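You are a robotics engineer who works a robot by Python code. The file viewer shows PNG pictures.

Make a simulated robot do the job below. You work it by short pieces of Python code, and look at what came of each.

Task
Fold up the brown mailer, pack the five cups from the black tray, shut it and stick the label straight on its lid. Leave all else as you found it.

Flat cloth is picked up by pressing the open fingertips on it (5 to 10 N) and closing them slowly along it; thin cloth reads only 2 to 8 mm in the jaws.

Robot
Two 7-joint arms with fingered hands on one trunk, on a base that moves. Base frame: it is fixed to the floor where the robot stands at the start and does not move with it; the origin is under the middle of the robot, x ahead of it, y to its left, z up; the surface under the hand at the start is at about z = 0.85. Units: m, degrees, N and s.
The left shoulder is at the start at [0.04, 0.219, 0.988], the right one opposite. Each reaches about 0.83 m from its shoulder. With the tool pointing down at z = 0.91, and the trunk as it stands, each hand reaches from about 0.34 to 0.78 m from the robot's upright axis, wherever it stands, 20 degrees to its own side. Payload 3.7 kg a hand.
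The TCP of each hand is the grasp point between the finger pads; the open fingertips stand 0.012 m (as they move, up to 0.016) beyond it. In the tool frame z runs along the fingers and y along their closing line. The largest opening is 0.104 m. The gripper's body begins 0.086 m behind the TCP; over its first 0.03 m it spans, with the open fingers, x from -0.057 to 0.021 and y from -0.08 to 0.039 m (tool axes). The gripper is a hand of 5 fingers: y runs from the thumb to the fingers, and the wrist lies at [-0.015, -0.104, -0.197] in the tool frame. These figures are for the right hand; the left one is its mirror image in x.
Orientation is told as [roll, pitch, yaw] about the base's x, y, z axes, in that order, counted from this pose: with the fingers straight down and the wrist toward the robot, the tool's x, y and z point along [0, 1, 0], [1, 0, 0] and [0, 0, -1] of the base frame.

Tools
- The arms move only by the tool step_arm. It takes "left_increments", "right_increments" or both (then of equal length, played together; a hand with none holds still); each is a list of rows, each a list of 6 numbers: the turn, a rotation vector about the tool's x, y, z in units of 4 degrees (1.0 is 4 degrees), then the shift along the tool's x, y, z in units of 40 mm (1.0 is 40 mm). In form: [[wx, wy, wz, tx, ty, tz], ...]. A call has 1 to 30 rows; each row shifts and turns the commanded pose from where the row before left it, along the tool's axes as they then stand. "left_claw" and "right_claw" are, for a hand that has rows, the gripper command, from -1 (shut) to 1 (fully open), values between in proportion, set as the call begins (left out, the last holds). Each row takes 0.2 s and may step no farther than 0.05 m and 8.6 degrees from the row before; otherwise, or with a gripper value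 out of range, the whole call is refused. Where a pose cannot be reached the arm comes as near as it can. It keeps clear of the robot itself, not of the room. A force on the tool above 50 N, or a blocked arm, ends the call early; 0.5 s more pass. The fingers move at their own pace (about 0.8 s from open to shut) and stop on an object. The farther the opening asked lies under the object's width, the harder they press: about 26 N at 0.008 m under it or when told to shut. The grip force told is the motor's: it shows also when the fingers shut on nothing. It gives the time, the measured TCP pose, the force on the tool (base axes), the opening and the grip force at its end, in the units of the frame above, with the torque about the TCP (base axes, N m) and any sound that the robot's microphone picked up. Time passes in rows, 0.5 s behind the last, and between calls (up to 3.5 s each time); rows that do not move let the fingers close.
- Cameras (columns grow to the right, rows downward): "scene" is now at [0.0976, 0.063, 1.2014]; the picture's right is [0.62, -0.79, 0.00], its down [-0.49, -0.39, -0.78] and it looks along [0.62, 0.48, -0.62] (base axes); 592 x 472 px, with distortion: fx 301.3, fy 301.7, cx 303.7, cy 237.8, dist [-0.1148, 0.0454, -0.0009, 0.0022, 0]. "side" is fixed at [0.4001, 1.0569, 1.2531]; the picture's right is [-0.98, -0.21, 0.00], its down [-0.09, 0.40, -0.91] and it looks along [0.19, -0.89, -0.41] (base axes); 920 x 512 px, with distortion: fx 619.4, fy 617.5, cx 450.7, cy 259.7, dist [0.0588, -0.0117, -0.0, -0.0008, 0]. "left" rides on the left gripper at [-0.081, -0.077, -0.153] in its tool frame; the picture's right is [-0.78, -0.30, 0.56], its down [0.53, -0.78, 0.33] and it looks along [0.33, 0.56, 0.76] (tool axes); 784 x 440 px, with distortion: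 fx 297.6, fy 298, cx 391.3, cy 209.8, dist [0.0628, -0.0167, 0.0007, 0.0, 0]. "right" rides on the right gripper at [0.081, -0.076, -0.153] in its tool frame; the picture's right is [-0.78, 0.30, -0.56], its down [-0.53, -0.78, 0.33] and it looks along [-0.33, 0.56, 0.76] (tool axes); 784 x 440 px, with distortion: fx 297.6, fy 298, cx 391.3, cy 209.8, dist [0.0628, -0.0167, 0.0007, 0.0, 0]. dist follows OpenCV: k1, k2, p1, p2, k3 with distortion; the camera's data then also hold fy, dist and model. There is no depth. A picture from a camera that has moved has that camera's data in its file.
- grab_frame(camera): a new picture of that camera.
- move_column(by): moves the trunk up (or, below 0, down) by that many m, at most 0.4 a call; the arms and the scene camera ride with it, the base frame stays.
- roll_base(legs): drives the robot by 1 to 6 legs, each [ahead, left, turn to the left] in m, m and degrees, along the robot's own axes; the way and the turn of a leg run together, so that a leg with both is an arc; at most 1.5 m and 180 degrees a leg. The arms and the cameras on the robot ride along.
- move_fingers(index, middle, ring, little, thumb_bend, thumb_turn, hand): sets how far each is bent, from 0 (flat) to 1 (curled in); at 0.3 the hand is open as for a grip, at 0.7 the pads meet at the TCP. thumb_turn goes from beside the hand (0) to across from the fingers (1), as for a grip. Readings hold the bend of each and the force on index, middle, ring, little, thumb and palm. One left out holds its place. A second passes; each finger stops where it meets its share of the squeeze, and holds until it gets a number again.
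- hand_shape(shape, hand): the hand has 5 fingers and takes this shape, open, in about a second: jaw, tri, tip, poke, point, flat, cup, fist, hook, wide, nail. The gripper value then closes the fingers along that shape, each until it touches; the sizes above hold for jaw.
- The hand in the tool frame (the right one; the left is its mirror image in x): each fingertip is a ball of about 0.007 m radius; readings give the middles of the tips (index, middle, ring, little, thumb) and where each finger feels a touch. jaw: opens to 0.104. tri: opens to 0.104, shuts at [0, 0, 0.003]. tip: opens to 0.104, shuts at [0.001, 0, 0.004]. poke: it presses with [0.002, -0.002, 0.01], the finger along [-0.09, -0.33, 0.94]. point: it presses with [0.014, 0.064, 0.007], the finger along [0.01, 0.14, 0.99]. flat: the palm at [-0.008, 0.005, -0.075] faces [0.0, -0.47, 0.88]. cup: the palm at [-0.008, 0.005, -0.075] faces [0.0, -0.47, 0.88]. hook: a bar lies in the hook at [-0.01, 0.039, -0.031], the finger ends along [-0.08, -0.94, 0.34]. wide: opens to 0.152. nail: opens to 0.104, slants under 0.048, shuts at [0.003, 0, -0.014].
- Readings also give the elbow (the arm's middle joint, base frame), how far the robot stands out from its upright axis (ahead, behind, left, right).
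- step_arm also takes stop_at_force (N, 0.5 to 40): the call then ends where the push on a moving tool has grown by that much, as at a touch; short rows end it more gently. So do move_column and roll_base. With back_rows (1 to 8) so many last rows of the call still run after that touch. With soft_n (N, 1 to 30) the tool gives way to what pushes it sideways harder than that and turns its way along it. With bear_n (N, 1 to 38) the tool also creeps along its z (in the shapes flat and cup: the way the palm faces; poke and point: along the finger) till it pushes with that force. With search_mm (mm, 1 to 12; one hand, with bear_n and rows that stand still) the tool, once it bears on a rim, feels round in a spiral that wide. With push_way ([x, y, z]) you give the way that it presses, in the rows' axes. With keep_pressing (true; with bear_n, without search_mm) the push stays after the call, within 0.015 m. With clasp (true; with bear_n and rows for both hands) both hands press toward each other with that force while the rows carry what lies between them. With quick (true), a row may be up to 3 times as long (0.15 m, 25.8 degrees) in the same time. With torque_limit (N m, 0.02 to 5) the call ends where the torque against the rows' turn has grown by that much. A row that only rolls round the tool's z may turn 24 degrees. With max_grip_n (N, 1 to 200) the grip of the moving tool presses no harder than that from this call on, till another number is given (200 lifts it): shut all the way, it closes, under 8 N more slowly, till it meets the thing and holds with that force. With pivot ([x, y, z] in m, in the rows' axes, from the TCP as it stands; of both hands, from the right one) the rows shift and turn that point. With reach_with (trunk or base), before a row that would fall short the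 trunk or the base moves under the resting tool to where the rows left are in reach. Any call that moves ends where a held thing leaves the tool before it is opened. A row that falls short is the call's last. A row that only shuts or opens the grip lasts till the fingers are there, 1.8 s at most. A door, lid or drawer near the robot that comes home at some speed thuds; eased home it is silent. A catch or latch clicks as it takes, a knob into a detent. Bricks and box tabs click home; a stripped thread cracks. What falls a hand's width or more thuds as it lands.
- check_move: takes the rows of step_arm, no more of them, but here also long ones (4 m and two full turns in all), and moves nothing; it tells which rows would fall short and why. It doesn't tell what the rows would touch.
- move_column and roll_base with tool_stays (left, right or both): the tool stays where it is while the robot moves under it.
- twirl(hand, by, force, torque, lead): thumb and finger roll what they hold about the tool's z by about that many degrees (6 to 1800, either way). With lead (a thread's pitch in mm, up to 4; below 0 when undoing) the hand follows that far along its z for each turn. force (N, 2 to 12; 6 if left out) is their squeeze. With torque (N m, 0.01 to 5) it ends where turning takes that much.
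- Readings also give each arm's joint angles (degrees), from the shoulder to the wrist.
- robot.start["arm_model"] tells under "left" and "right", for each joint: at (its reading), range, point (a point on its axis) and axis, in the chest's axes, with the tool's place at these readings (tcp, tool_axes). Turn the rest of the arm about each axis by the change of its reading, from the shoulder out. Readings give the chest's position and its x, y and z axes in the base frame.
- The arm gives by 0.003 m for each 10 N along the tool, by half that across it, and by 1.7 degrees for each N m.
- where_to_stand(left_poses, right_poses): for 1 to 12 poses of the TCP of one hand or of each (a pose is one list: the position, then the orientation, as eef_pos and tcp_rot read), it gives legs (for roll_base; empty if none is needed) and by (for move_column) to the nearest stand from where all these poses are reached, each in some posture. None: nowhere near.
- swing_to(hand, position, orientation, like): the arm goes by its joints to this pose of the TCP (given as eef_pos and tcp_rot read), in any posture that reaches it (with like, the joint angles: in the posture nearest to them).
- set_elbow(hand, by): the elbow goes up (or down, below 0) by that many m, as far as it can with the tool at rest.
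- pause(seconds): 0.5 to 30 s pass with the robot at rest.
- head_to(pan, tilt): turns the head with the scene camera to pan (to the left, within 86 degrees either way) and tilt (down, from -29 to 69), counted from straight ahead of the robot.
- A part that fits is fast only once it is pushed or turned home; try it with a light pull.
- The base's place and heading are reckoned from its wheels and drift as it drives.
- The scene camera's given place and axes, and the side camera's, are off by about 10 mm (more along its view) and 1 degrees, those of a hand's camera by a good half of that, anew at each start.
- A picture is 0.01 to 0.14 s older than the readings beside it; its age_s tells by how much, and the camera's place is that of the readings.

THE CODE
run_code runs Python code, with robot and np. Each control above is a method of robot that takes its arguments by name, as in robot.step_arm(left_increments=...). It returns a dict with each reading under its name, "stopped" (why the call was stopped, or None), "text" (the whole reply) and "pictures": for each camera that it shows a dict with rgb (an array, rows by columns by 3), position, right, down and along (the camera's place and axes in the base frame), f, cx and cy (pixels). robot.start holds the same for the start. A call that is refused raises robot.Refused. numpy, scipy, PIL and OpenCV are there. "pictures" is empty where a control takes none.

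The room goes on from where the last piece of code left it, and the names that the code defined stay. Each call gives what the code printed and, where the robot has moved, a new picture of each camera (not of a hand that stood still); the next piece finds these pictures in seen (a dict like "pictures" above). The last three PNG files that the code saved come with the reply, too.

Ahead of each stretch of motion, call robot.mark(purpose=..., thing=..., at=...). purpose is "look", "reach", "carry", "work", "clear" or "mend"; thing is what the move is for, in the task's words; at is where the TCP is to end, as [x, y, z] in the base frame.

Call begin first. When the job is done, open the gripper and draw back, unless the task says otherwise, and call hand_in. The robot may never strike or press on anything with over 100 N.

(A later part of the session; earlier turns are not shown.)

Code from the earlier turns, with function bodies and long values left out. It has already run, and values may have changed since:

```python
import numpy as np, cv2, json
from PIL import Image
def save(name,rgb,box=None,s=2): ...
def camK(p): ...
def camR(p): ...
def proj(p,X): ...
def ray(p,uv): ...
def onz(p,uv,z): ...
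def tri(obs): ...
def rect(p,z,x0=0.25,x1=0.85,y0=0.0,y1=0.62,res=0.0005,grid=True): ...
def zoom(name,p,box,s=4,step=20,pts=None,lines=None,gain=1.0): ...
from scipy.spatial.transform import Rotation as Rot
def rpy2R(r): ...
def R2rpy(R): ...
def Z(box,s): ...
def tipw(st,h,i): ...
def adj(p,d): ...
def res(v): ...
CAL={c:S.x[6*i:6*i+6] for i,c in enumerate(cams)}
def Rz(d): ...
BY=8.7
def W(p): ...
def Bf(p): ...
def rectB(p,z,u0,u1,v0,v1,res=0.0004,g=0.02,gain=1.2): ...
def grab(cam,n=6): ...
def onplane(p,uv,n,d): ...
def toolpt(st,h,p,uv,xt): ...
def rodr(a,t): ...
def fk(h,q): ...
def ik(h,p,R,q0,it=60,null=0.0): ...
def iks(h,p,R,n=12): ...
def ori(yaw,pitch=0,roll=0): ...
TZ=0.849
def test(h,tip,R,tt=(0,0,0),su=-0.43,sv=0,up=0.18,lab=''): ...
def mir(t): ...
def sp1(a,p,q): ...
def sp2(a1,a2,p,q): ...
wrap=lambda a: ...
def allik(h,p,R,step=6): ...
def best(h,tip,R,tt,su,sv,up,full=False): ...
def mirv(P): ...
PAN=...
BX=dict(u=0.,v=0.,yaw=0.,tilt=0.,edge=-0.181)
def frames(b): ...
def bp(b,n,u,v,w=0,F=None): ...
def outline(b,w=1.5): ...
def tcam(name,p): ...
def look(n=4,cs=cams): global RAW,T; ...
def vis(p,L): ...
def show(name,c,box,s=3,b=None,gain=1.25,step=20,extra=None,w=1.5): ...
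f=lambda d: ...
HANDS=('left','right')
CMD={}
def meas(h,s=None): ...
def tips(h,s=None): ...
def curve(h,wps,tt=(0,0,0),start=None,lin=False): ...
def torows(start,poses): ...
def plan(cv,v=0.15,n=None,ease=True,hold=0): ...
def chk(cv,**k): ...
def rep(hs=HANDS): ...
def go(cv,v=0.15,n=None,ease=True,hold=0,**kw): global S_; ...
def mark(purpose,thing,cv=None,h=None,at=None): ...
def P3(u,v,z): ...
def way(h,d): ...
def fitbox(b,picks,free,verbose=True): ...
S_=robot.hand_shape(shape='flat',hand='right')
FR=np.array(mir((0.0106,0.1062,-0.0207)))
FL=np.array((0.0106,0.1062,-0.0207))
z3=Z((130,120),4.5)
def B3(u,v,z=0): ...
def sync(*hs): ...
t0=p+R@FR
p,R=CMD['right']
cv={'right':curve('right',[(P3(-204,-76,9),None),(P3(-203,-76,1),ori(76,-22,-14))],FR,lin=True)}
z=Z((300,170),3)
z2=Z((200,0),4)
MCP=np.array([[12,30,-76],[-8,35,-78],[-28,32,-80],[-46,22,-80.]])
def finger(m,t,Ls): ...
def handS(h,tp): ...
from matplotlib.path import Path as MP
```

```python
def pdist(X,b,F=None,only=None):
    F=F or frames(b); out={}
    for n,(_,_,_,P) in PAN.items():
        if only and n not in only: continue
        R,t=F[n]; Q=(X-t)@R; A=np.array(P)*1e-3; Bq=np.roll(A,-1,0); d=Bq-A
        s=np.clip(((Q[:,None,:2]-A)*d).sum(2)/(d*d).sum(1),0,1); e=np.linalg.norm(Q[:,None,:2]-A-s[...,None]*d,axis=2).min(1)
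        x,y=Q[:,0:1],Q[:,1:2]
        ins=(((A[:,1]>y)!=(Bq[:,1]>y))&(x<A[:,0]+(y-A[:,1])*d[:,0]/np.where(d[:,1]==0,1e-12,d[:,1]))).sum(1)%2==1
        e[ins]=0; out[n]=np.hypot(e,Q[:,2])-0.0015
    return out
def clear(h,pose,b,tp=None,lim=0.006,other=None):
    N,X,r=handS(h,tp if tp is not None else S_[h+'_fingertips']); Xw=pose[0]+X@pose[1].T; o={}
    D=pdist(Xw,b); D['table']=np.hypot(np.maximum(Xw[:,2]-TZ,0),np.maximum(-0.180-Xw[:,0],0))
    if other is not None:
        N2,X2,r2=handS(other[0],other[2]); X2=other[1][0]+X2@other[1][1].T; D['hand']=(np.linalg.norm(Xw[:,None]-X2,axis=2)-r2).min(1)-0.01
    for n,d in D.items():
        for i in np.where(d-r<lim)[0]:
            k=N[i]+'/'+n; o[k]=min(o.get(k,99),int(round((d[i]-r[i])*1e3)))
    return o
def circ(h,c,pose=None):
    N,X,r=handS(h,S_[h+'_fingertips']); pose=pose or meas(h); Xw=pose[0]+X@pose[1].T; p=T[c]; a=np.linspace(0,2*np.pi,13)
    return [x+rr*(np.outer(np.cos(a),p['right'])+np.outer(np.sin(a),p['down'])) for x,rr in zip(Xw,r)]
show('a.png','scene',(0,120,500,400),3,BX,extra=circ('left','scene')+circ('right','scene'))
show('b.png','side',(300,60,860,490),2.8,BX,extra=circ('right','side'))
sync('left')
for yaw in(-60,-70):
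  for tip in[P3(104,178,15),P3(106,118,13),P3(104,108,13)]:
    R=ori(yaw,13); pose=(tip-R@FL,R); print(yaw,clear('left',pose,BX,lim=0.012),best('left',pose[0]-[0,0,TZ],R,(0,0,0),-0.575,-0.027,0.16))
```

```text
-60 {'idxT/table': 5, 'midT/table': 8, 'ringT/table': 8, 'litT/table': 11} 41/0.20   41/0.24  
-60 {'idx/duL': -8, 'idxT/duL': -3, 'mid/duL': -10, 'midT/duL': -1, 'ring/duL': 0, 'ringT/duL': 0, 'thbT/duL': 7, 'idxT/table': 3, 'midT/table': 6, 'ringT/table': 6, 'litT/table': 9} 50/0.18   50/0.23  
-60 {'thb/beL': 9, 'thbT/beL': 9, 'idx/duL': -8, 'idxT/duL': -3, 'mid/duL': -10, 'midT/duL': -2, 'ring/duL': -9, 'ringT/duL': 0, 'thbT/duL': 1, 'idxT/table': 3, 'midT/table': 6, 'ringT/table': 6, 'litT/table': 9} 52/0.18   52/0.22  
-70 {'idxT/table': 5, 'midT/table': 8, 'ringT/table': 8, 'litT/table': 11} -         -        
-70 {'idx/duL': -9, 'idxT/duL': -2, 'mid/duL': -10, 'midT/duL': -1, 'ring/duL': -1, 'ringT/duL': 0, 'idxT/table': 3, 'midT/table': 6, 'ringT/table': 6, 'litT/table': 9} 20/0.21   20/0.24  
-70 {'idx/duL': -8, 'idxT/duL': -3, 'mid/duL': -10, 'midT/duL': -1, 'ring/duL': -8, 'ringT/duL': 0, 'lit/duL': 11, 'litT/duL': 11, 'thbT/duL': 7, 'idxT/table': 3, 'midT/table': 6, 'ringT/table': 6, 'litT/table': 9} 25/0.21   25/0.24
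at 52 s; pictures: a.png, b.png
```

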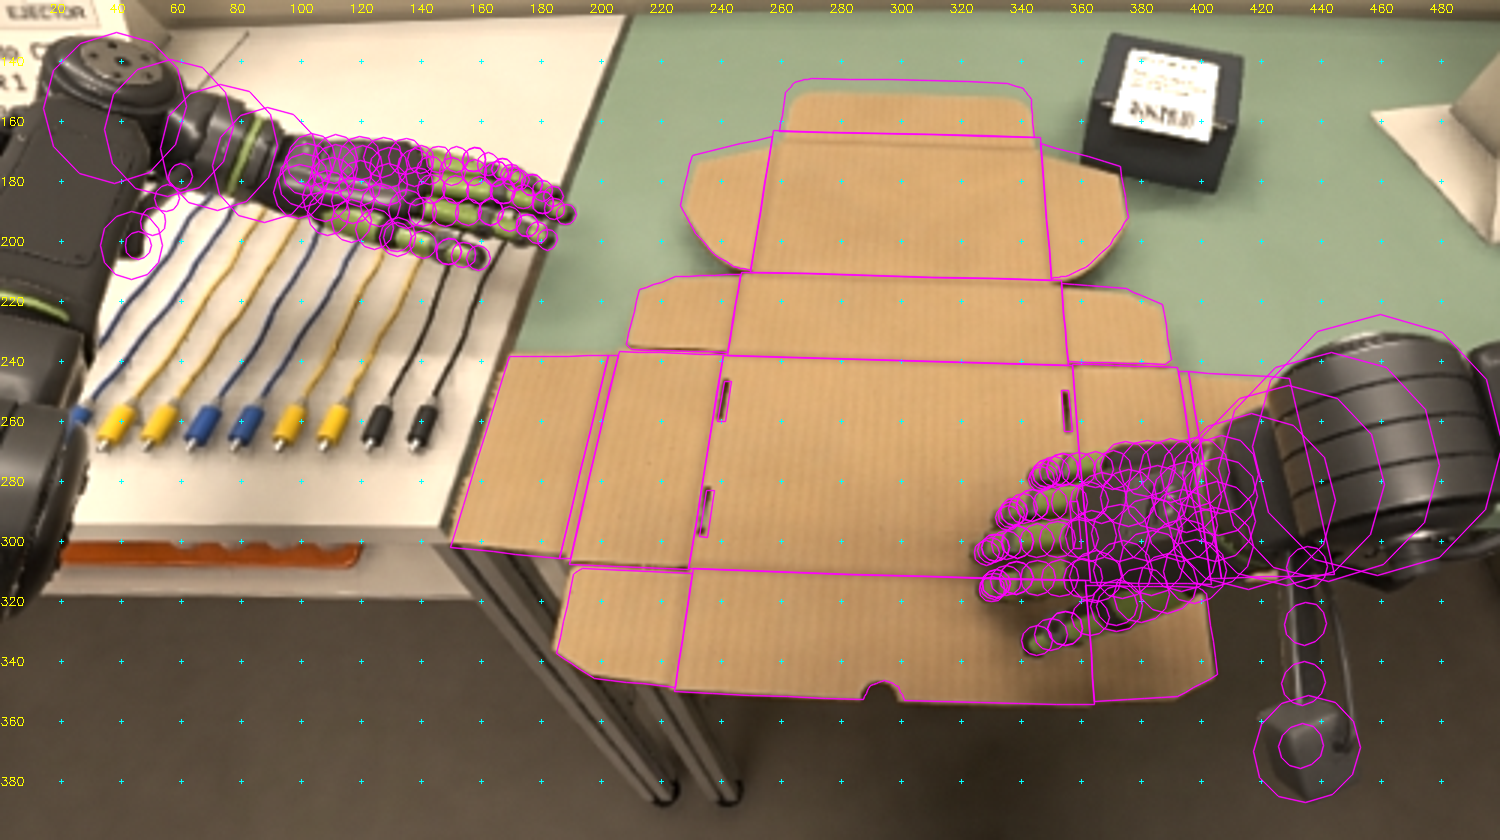

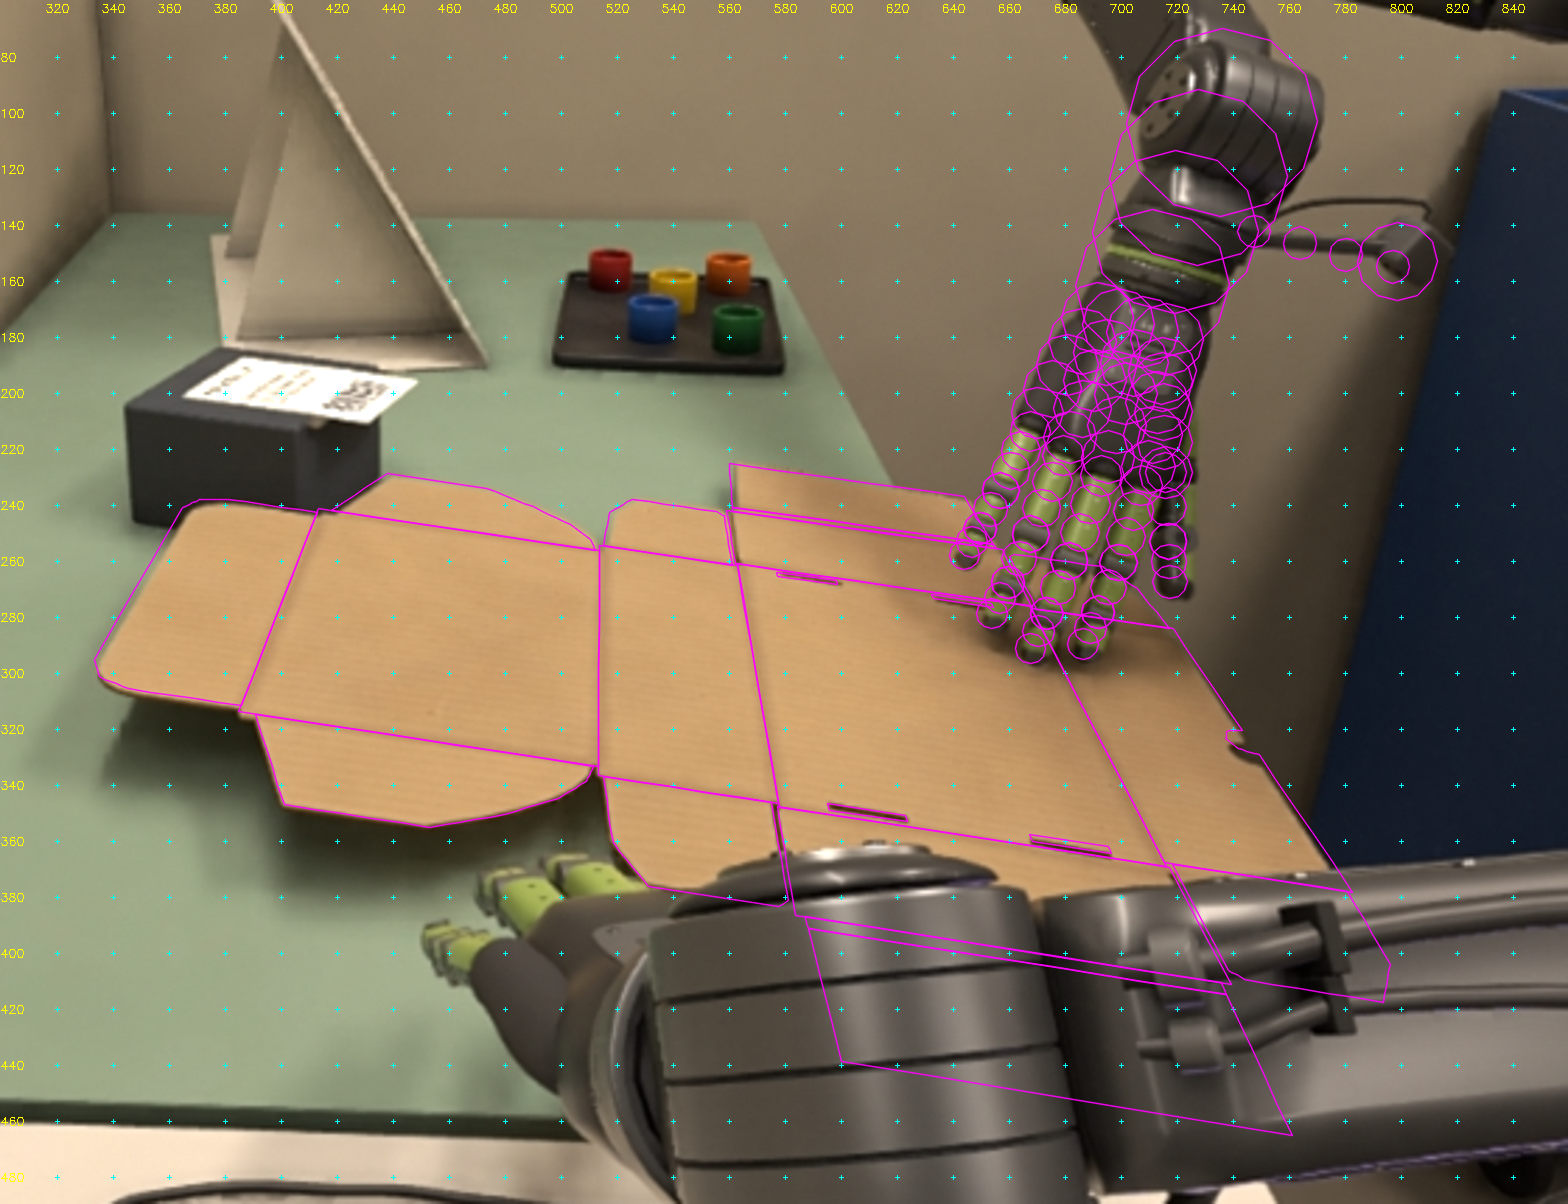

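```python
sync('left')
cv={'left':curve('left',[(P3(92,192,24),ori(-62,14)),(P3(102,168,13),ori(-62,15)),(P3(104,116,12.5),ori(-64,15))],FL)}
for s in(0.2,0.4,0.55,0.7,1): print(s,clear('left',cv['left'][0](s),BX))
r=chk(cv,v=0.1)
mark('reach','lid of the brown mailer',cv); go(cv,v=0.1)
print(np.round((tips('left')-[0,0,TZ])*1e3,1).tolist(),S_.get('left_touch'))
look(2); show('a.png','scene',(60,120,500,400),3.4,BX); show('b.png','side',(300,170,820,490),3,BX)
```

```text
0.2 {}
0.4 {}
0.55 {}
0.7 {'idxT/table': 2, 'midT/table': 5}
1 {'idx/duL': -10, 'idxT/duL': -2, 'mid/duL': -9, 'midT/duL': -1, 'ring/duL': -1, 'ringT/duL': 1, 'idxT/table': 2, 'midT/table': 5, 'ringT/table': 6}
rows 8 every row is in reach
left fingertips at the last pose, as now bent (base frame): [[0.524, 0.474, 0.858], [0.548, 0.475, 0.861], [0.561, 0.496, 0.862], [0.564, 0.53, 0.864], [0.475, 0.491, 0.874]]
t 55.2 stopped: None {}
  left tcp [ 51.6 200.7 -36.7] err [-0.3  2.  -1.7] 0.2deg F [ 1.2 -0.5  0.5] ff [0.1, 0.0, 0.1, 0.0, 0.0, 0.0] open 0.0 q [54, 25, -28, 44, 86, -72, -74] elb z 0.14
  right tcp [-243.6 -173.5   22.5] err [-0.1  1.8  4.1] 0.9deg F [-1.9  1.2  6.1] ff [0.1, 5.3, 0.0, 0.1, 0.1, 0.0] open 0.0 q [101, 48, -116, 138, -118, 62, -160] elb z 0.33
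[[78.8, 120.5, 7.6], [103.8, 118.1, 11.0], [119.4, 136.9, 11.6], [127.9, 169.7, 13.3], [34.0, 144.0, 23.0]] None
at 55 s; pictures: scene, left, side, a.png, b.png
```

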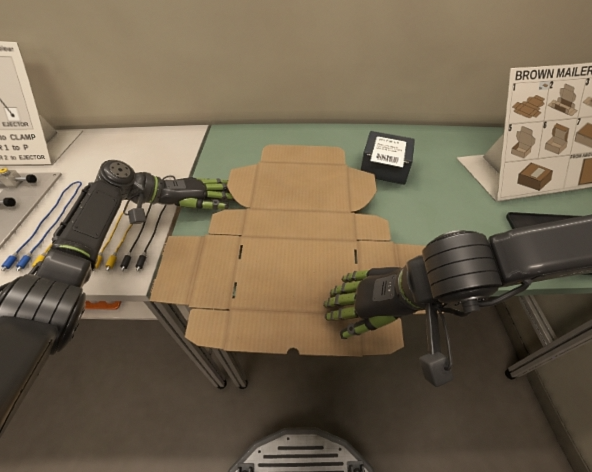

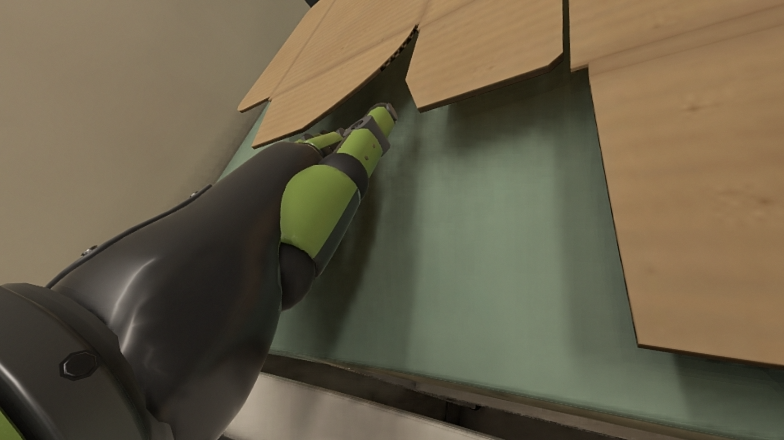

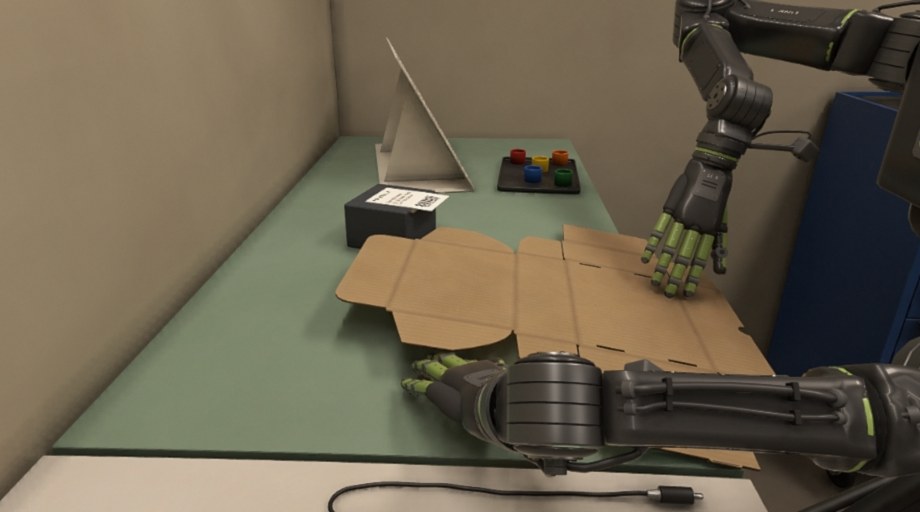

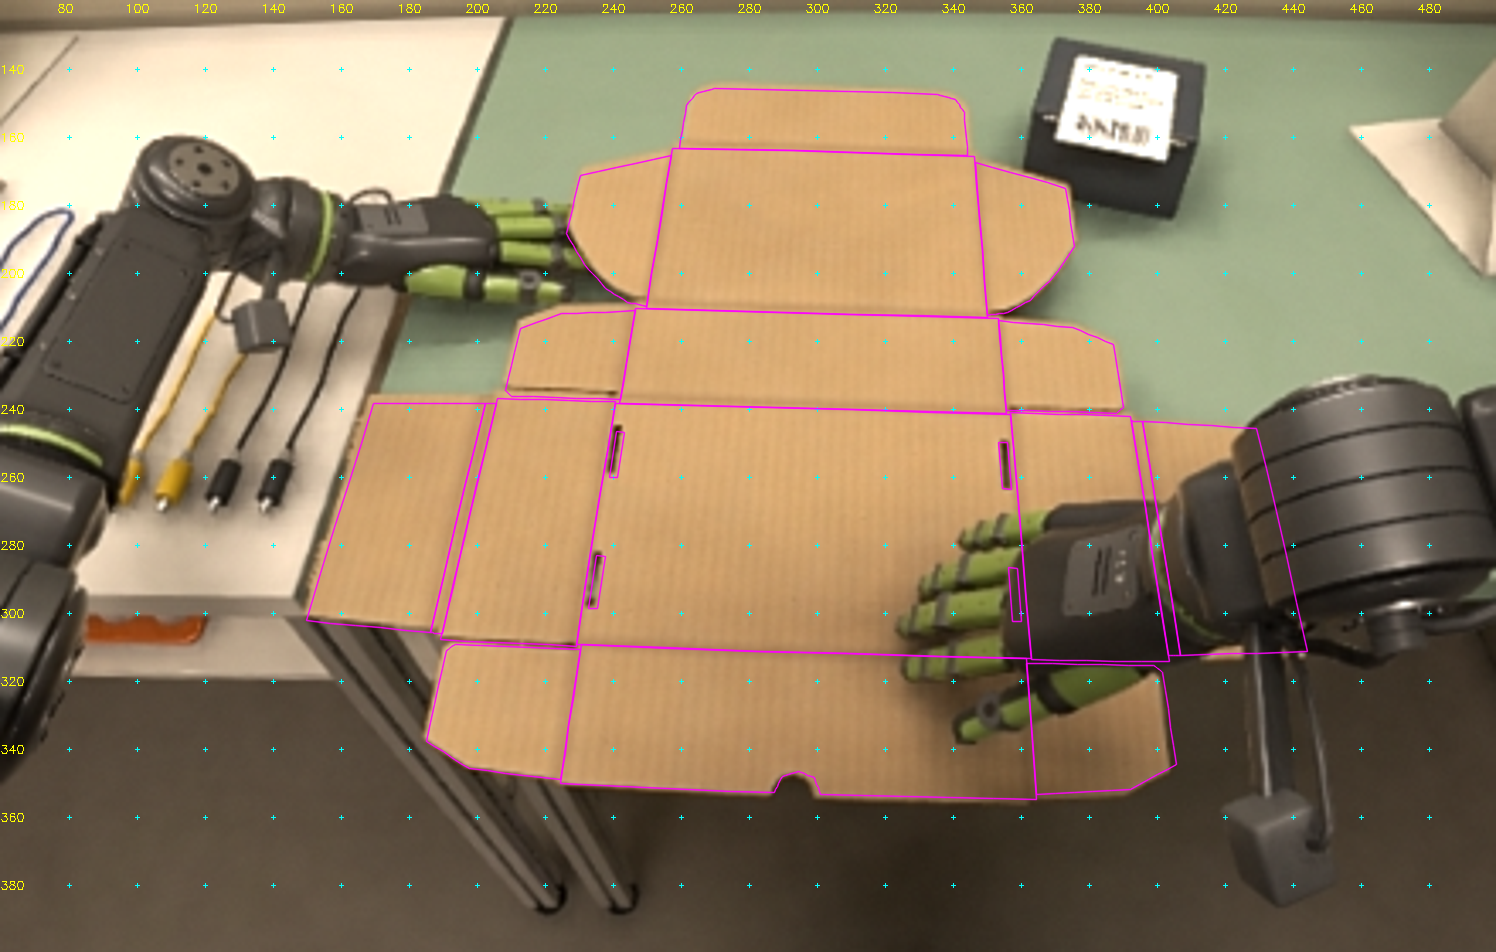

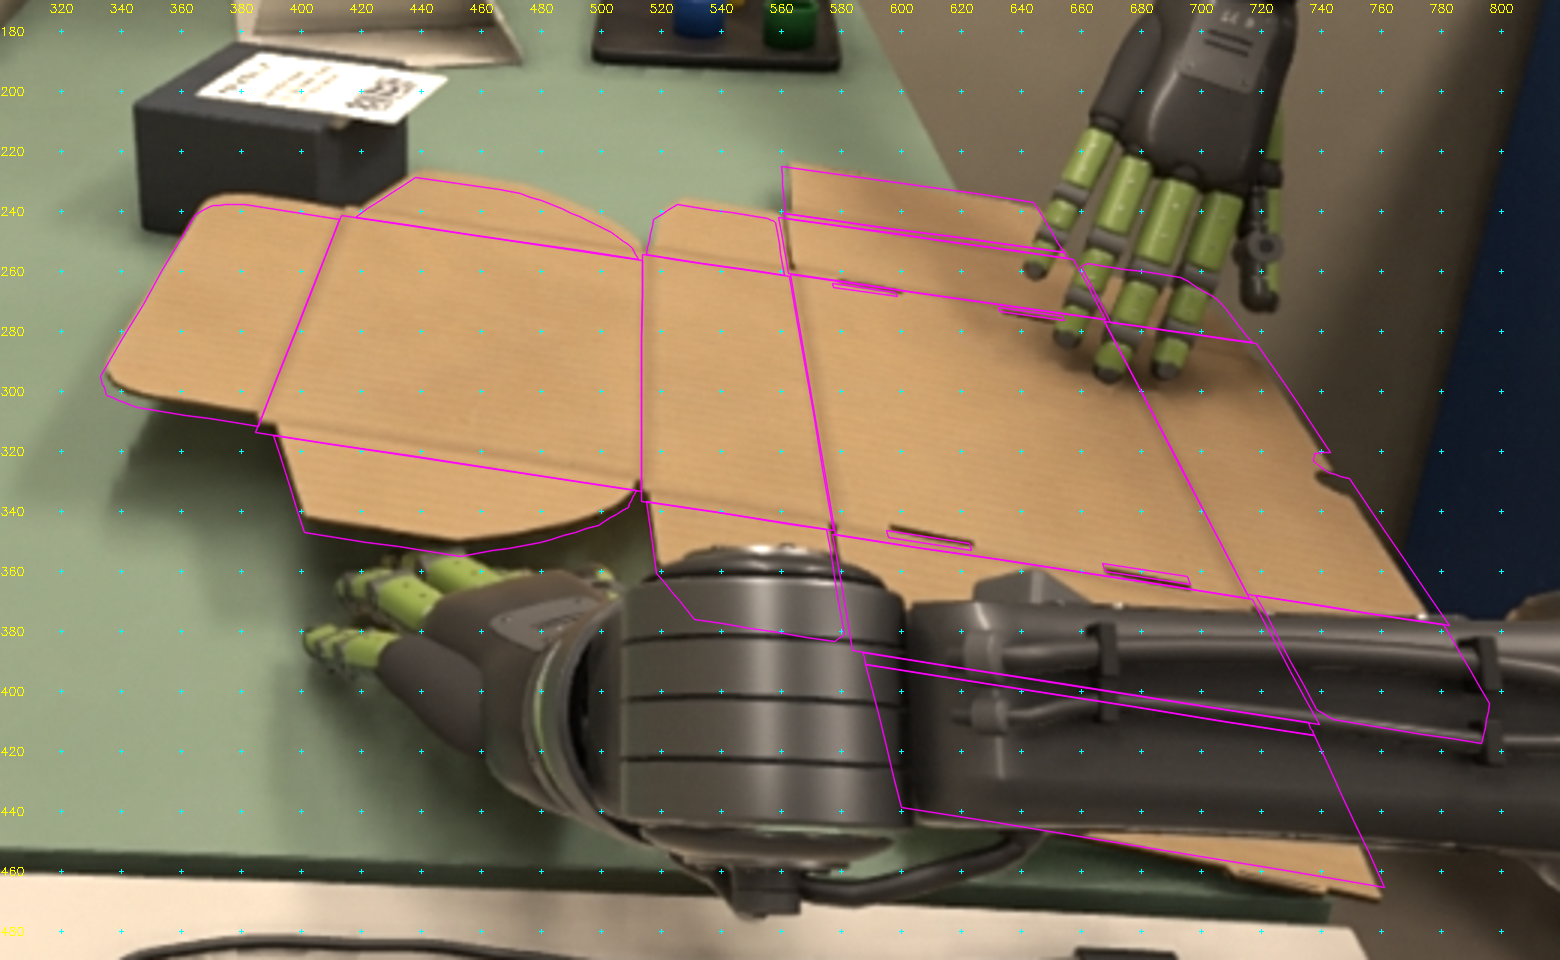

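```python
def chest():
    return Bf(S_['chest position']),Rz(BY).T@np.array(S_['chest axes']).T
def sols(h,pose,branch=None,minel=0.10):
    c,Rc=chest(); out=[]
    for mg,q,el in allik(h,Rc.T@(pose[0]-c),Rc.T@pose[1]):
        e=Rc@el+c
        if e[2]-TZ>minel and abs(el[1])>0.2 and (branch is None or (q[5]>0)==branch): out.append((mg,q,e))
    return out
def fkT(h,q):
    c,Rc=chest(); x,R,P,_=fk(h,q); return (Rc@x+c,Rc@R),P@Rc.T+c
def pose_of(tip,R,tt): return (np.array(tip)-R@np.array(tt),R)
A=pose_of(P3(-170,-70,130),ori(66,-15,-6),FR); Bp=pose_of(B3(38,-10,110),ori(50,-12,-2),FR)
qn=np.array(S_['right_joint angles'])
qa=min(sols('right',A,True),key=lambda s:np.abs(s[1]-qn).sum())[1]
for mg,q,e in sols('right',Bp,False)[:3]: print(round(mg),np.round(q),np.round(e-[0,0,TZ],2))
qb=sols('right',Bp,False)[0][1]; print(np.round(qa))
N,X,r=handS('right',S_['right_fingertips'])
for s in np.linspace(0,1,11):
    (p,R),P=fkT('right',qa*(1-s)+qb*s); Xw=p+X@R.T
    print(round(s,1),np.round(p-[0,0,TZ],3),'low %.3f'%((Xw[:,2]-r).min()-TZ),'umin %.3f'%(Xw[:,0]-r).min())
```

```text
23 [ 121.   37. -120.  121.   90.  -49.   34.] [-0.3  -0.42  0.42]
23 [ 116.   39. -114.  121.   88.  -53.   33.] [-0.3  -0.43  0.4 ]
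23 [ 111.   40. -108.  121.   86.  -58.   33.] [-0.29 -0.44  0.38]
[ 117.   52. -108.  131.  -85.   62. -168.]
0.0 [-0.224 -0.164  0.136] low 0.122 umin -0.354
0.1 [-0.277 -0.097  0.156] low 0.135 umin -0.334
0.2 [-0.302 -0.037  0.203] low 0.147 umin -0.289
0.3 [-0.29   0.008  0.259] low 0.165 umin -0.287
0.4 [-0.244  0.033  0.301] low 0.189 umin -0.280
0.5 [-0.181  0.035  0.314] low 0.205 umin -0.276
0.6 [-0.124  0.017  0.293] low 0.205 umin -0.272
0.7 [-0.091 -0.015  0.246] low 0.189 umin -0.269
0.8 [-0.092 -0.05   0.19 ] low 0.175 umin -0.277
0.9 [-0.124 -0.083  0.141] low 0.151 umin -0.305
1.0 [-0.178 -0.106  0.111] low 0.102 umin -0.299
at 55 s; pictures: none, as the robot has not moved
```

```python
b=dict(BX,tilt=0,u=-0.136)
for tip,R in[(B3(38,-10,9),ori(50,-12,-2)),(B3(30,-10,9),ori(35,-5,-2)),(B3(25,0,9),ori(40,0,-2))]:
    print([ (a,clear('right',pose_of(tip,R,FR),dict(b,back=a,lid=8),lim=0.003)) for a in(110,120,130)],[round(s[0]) for s in sols('right',pose_of(tip,R,FR),False)[:1]])
```

```text
[(110, {'midT/base': -2, 'lit/back': 1, 'litT/back': 1, 'lit/lid': 3, 'flange/tuck': 3, 'flange/duR': 3, 'midT/table': 1}), (120, {'midT/base': -2, 'ring/back': 1, 'lit/back': -10, 'litT/back': -8, 'ring/lid': 1, 'palm/lid': -11, 'lit/lid': -10, 'flange/lid': -27, 'flange/tuck': -22, 'palm/duR': -10, 'flange/duR': -33, 'midT/table': 1}), (130, {'midT/base': -2, 'mid/back': 1, 'ring/back': -10, 'ringT/back': -3, 'lit/back': -2, 'litT/back': -7, 'palm/lid': -19, 'mid/lid': -6, 'ring/lid': -9, 'lit/lid': 2, 'thb/lid': 0, 'flange/lid': -21, 'flange/tuck': -5, 'cam/tuck': -6, 'palm/duR': -10, 'flange/duR': -22, 'midT/table': 1})] [24]
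[(110, {'midT/base': -2, 'midT/table': 1}), (120, {'midT/base': -2, 'midT/table': 1}), (130, {'midT/base': -2, 'lit/back': 3, 'lit/lid': 0, 'palm/lid': 1, 'flange/lid': -21, 'flange/tuck': -32, 'flange/duR': -15, 'midT/table': 1})] [15]
[(110, {'idxT/base': 3, 'midT/base': -2, 'ringT/base': 2, 'midT/table': 1}), (120, {'idxT/base': 3, 'midT/base': -2, 'ringT/base': 2, 'midT/table': 1}), (130, {'idxT/base': 3, 'midT/base': -2, 'ringT/base': 2, 'flange/lid': -10, 'flange/tuck': -12, 'flange/duR': -8, 'midT/table': 1})] [14]
at 55 s; pictures: none, as the robot has not moved
```

```python
def swing(h,pose,q=None):
    global S_
    kw={} if q is None else dict(like=[float(x) for x in q])
    S_=robot.swing_to(hand=h,position=[float(x) for x in W(pose[0])],orientation=[float(x) for x in R2rpy(Rz(BY)@pose[1])],**kw); CMD[h]=pose; rep((h,))
sync('right'); p,R=CMD['right']; t0=p+R@FR
cv={'right':curve('right',[(t0+[0,0,0.016],None),(P3(-185,-72,90),ori(70,-18,-8))],FR)}
mark('clear','brown mailer',cv); go(cv,v=0.1)
Bp=pose_of(B3(30,-10,70),ori(35,-5,-2),FR); qb=sols('right',Bp,False)[0][1]; print(np.round(qb))
qa=np.array(S_['right_joint angles'])
print([round(float(((lambda pr:(pr[0]+X@pr[1].T)[:,2]-r)(fkT('right',qa*(1-s)+qb*s)[0])).min()-TZ),3) for s in np.linspace(0,1,11)])
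mark('reach','brown mailer',at=Bp[0]); swing('right',Bp,qb)
look(2); show('a.png','scene',(60,120,500,400),3.4,BX); show('b.png','side',(300,170,820,490),3,BX)
```

```text
t 57.5 stopped: None {}
  left tcp [ 52.  200.4 -36.9] err [ 0.1  1.7 -1.9] 0.1deg F [-0.9  0.8  0.6] ff [0.1, 0.4, 0.0, 0.0, 0.0, 0.0] open 0.0 q [54, 25, -28, 43, 86, -72, -74] elb z 0.14
  right tcp [-233.1 -169.1   98.9] err [ 0.2 -0.4 -2.6] 0.3deg F [ 0.3 -0.7  0.2] ff [0.0, 0.0, 0.1, 0.0, 0.0, 0.0] open 0.0 q [111, 52, -109, 134, -94, 63, -168] elb z 0.37
[ 122.   27. -132.  132.   55.  -44.   85.]
[0.079, 0.083, 0.08, 0.084, 0.096, 0.112, 0.123, 0.124, 0.124, 0.105, 0.062]
t 63.1 stopped: None {}
  right tcp [-203.4  -83.6   58.4] err [-1.1 -0.1  0.1] 0.3deg F [-0.7  0.1  0.8] ff [0.1, 0.0, 0.0, 0.0, 0.0, 0.0] open 0.0 q [119, 30, -129, 132, 56, -47, 82] elb z 0.43
at 63 s; pictures: scene, right, side, a.png, b.png
```

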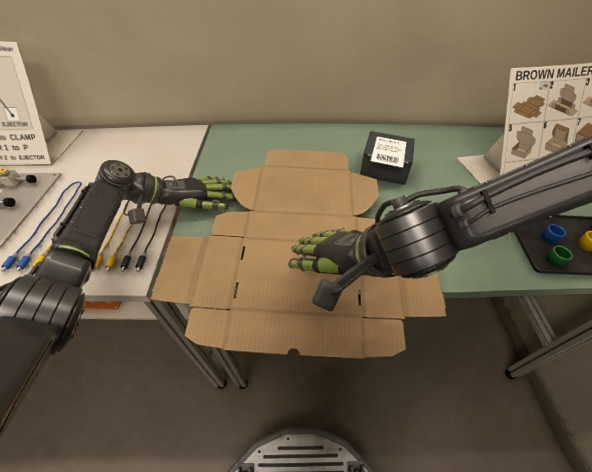

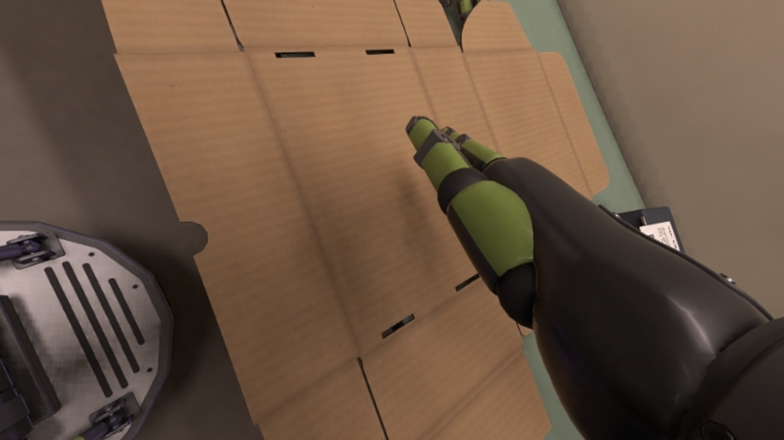

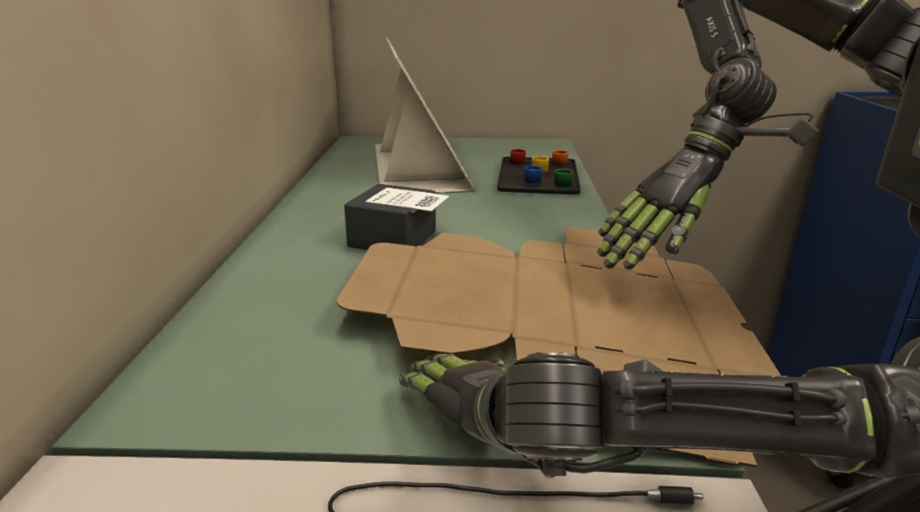

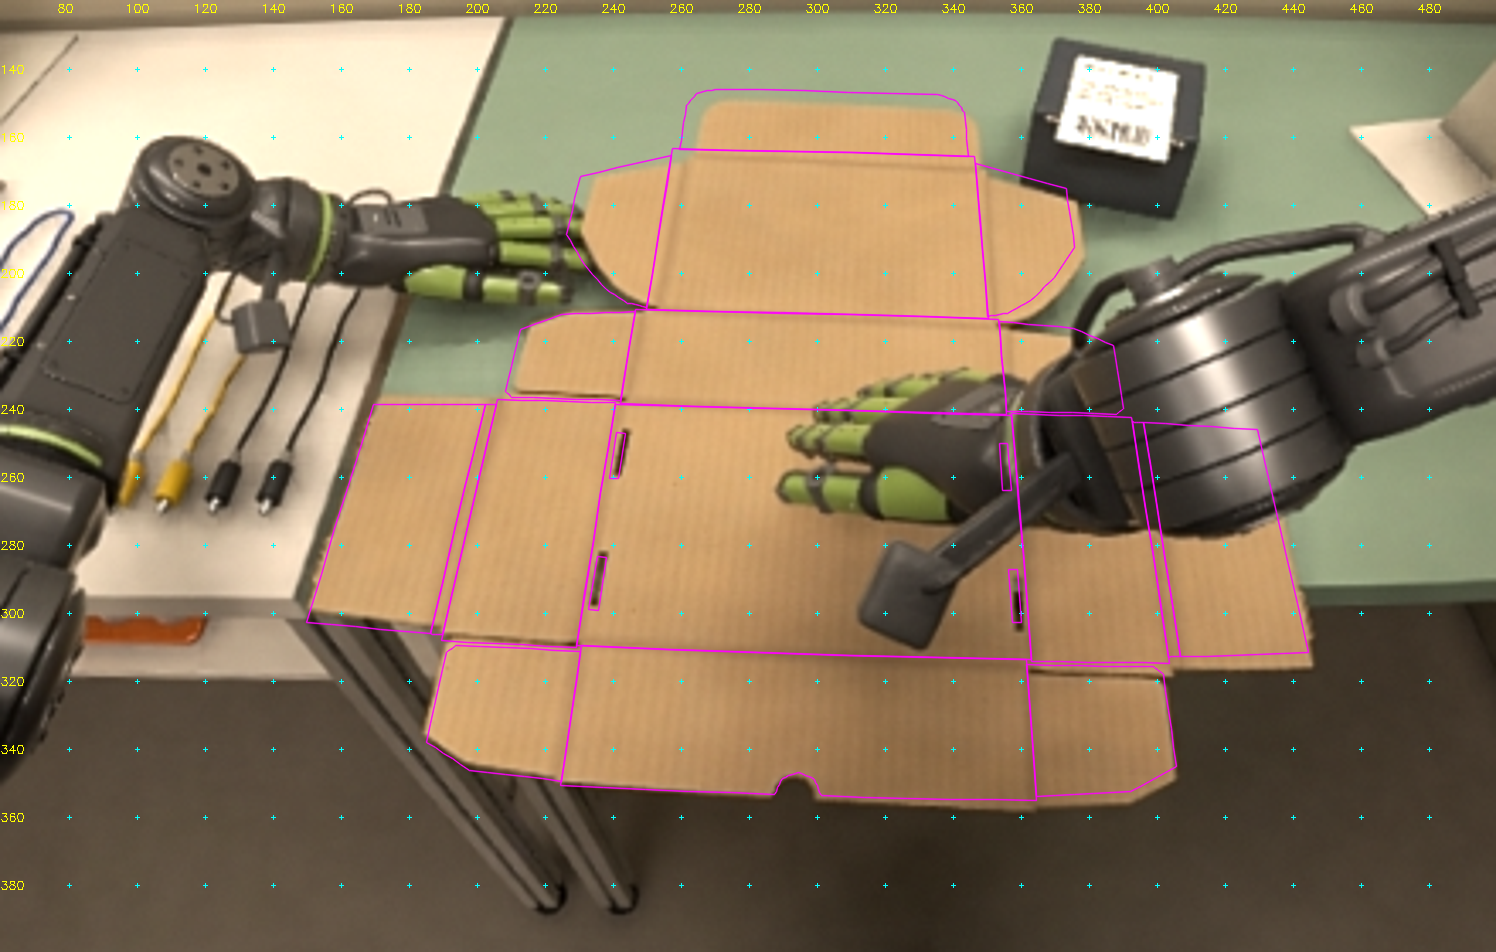

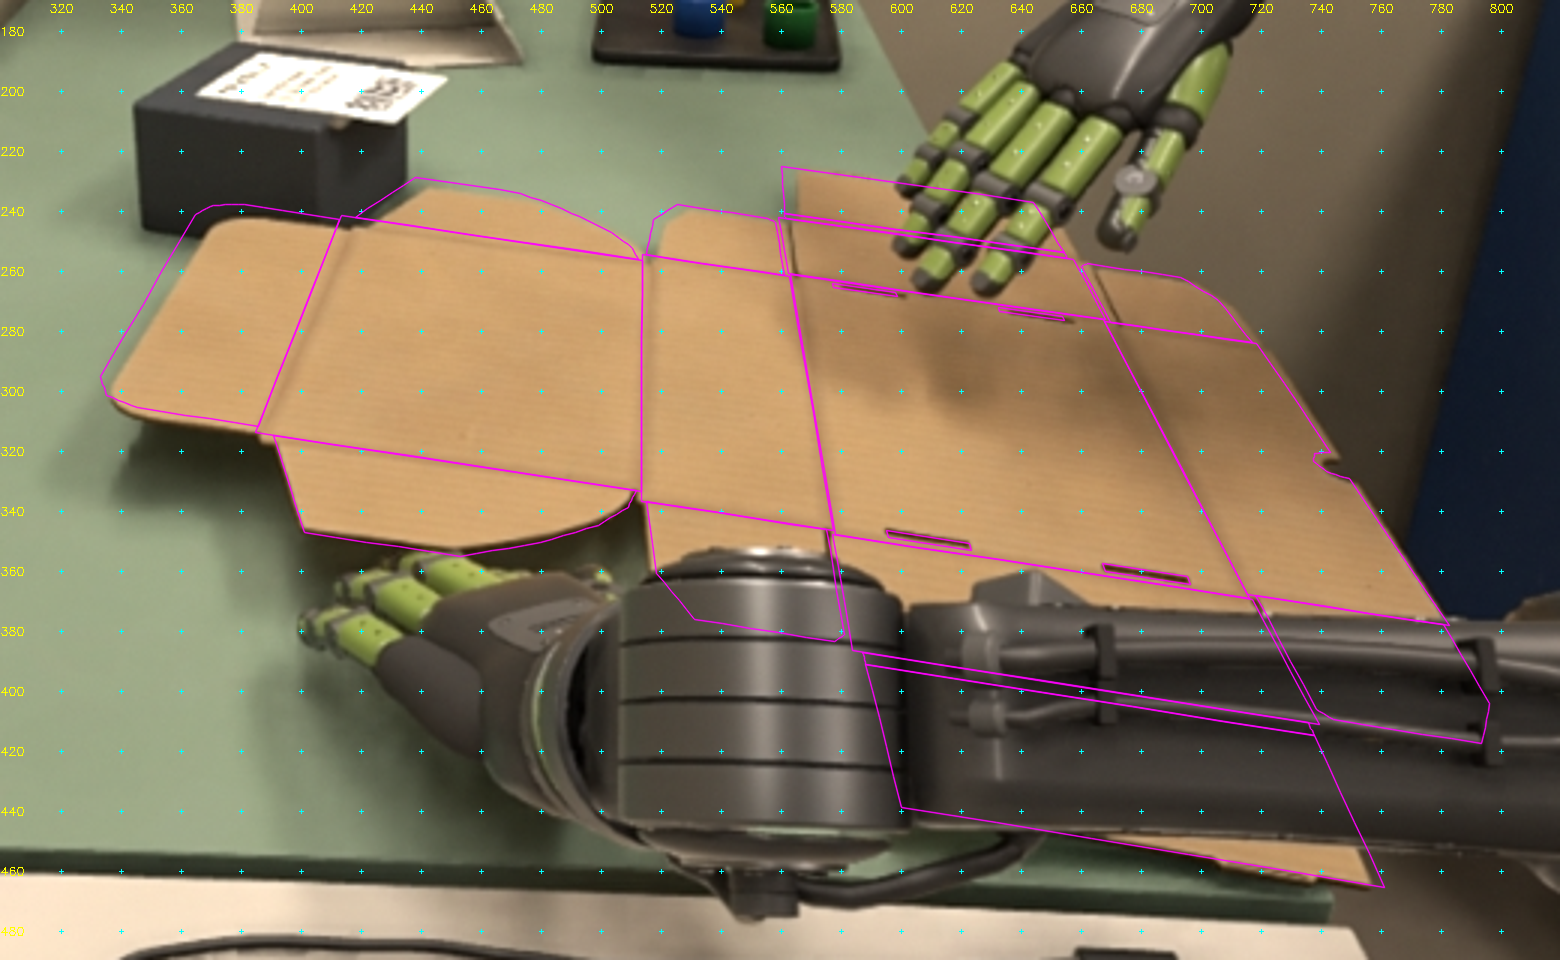

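```python
BX.update(u=-0.136,v=-0.020,yaw=-3.0,tilt=0)
sync('left')
cv={'right':curve('right',[(B3(31,10,24),None),(B3(31,12,2.5),None)],FR),'left':curve('left',[(P3(104,104,14),ori(-64,15))],FL)}
mark('work','brown mailer',cv,'right'); go(cv,n=10,hold=2)
print(np.round((tips('right')-[0,0,TZ])*1e3,1).tolist(),S_.get('left_touch'),S_['left_mean force'],S_['right_mean force'])
look(3); BX.update(back=10,lid=2,duL=0); show('a.png','scene',(60,120,500,400),3.4,BX); show('b.png','side',(300,170,820,490),3,BX); show('c.png','right',(100,0,660,440),2.8,BX)
```

```text
t 66.1 stopped: None {}
  left tcp [ 50.6 188.7 -33.7] err [-1.3  2.  -0.2] 0.3deg F [ 1.   2.1 -0.8] ff [0.1, 1.8, 0.1, 0.0, 0.1, 0.0] open 0.0 q [52, 25, -28, 47, 85, -71, -70] elb z 0.13
  right tcp [-198.3  -62.9   -6. ] err [0.2 0.1 3.2] 0.9deg F [-1.  -1.8  3.8] ff [0.1, 4.8, 0.1, 0.0, 0.0, 0.1] open 0.0 q [104, 26, -127, 127, 42, -52, 88] elb z 0.35
[[-124.2, 3.9, 12.0], [-103.0, -9.1, 8.7], [-99.1, -33.4, 11.9], [-103.2, -62.1, 26.1], [-172.5, 7.0, 35.2]] [None, [0.0066, 0.0886, -0.047], None, None, None] [0.89, 1.4, -1.15] [-0.35, -1.81, 4.96]
at 66 s; pictures: scene, right, left, side, a.png, b.png, c.png
```

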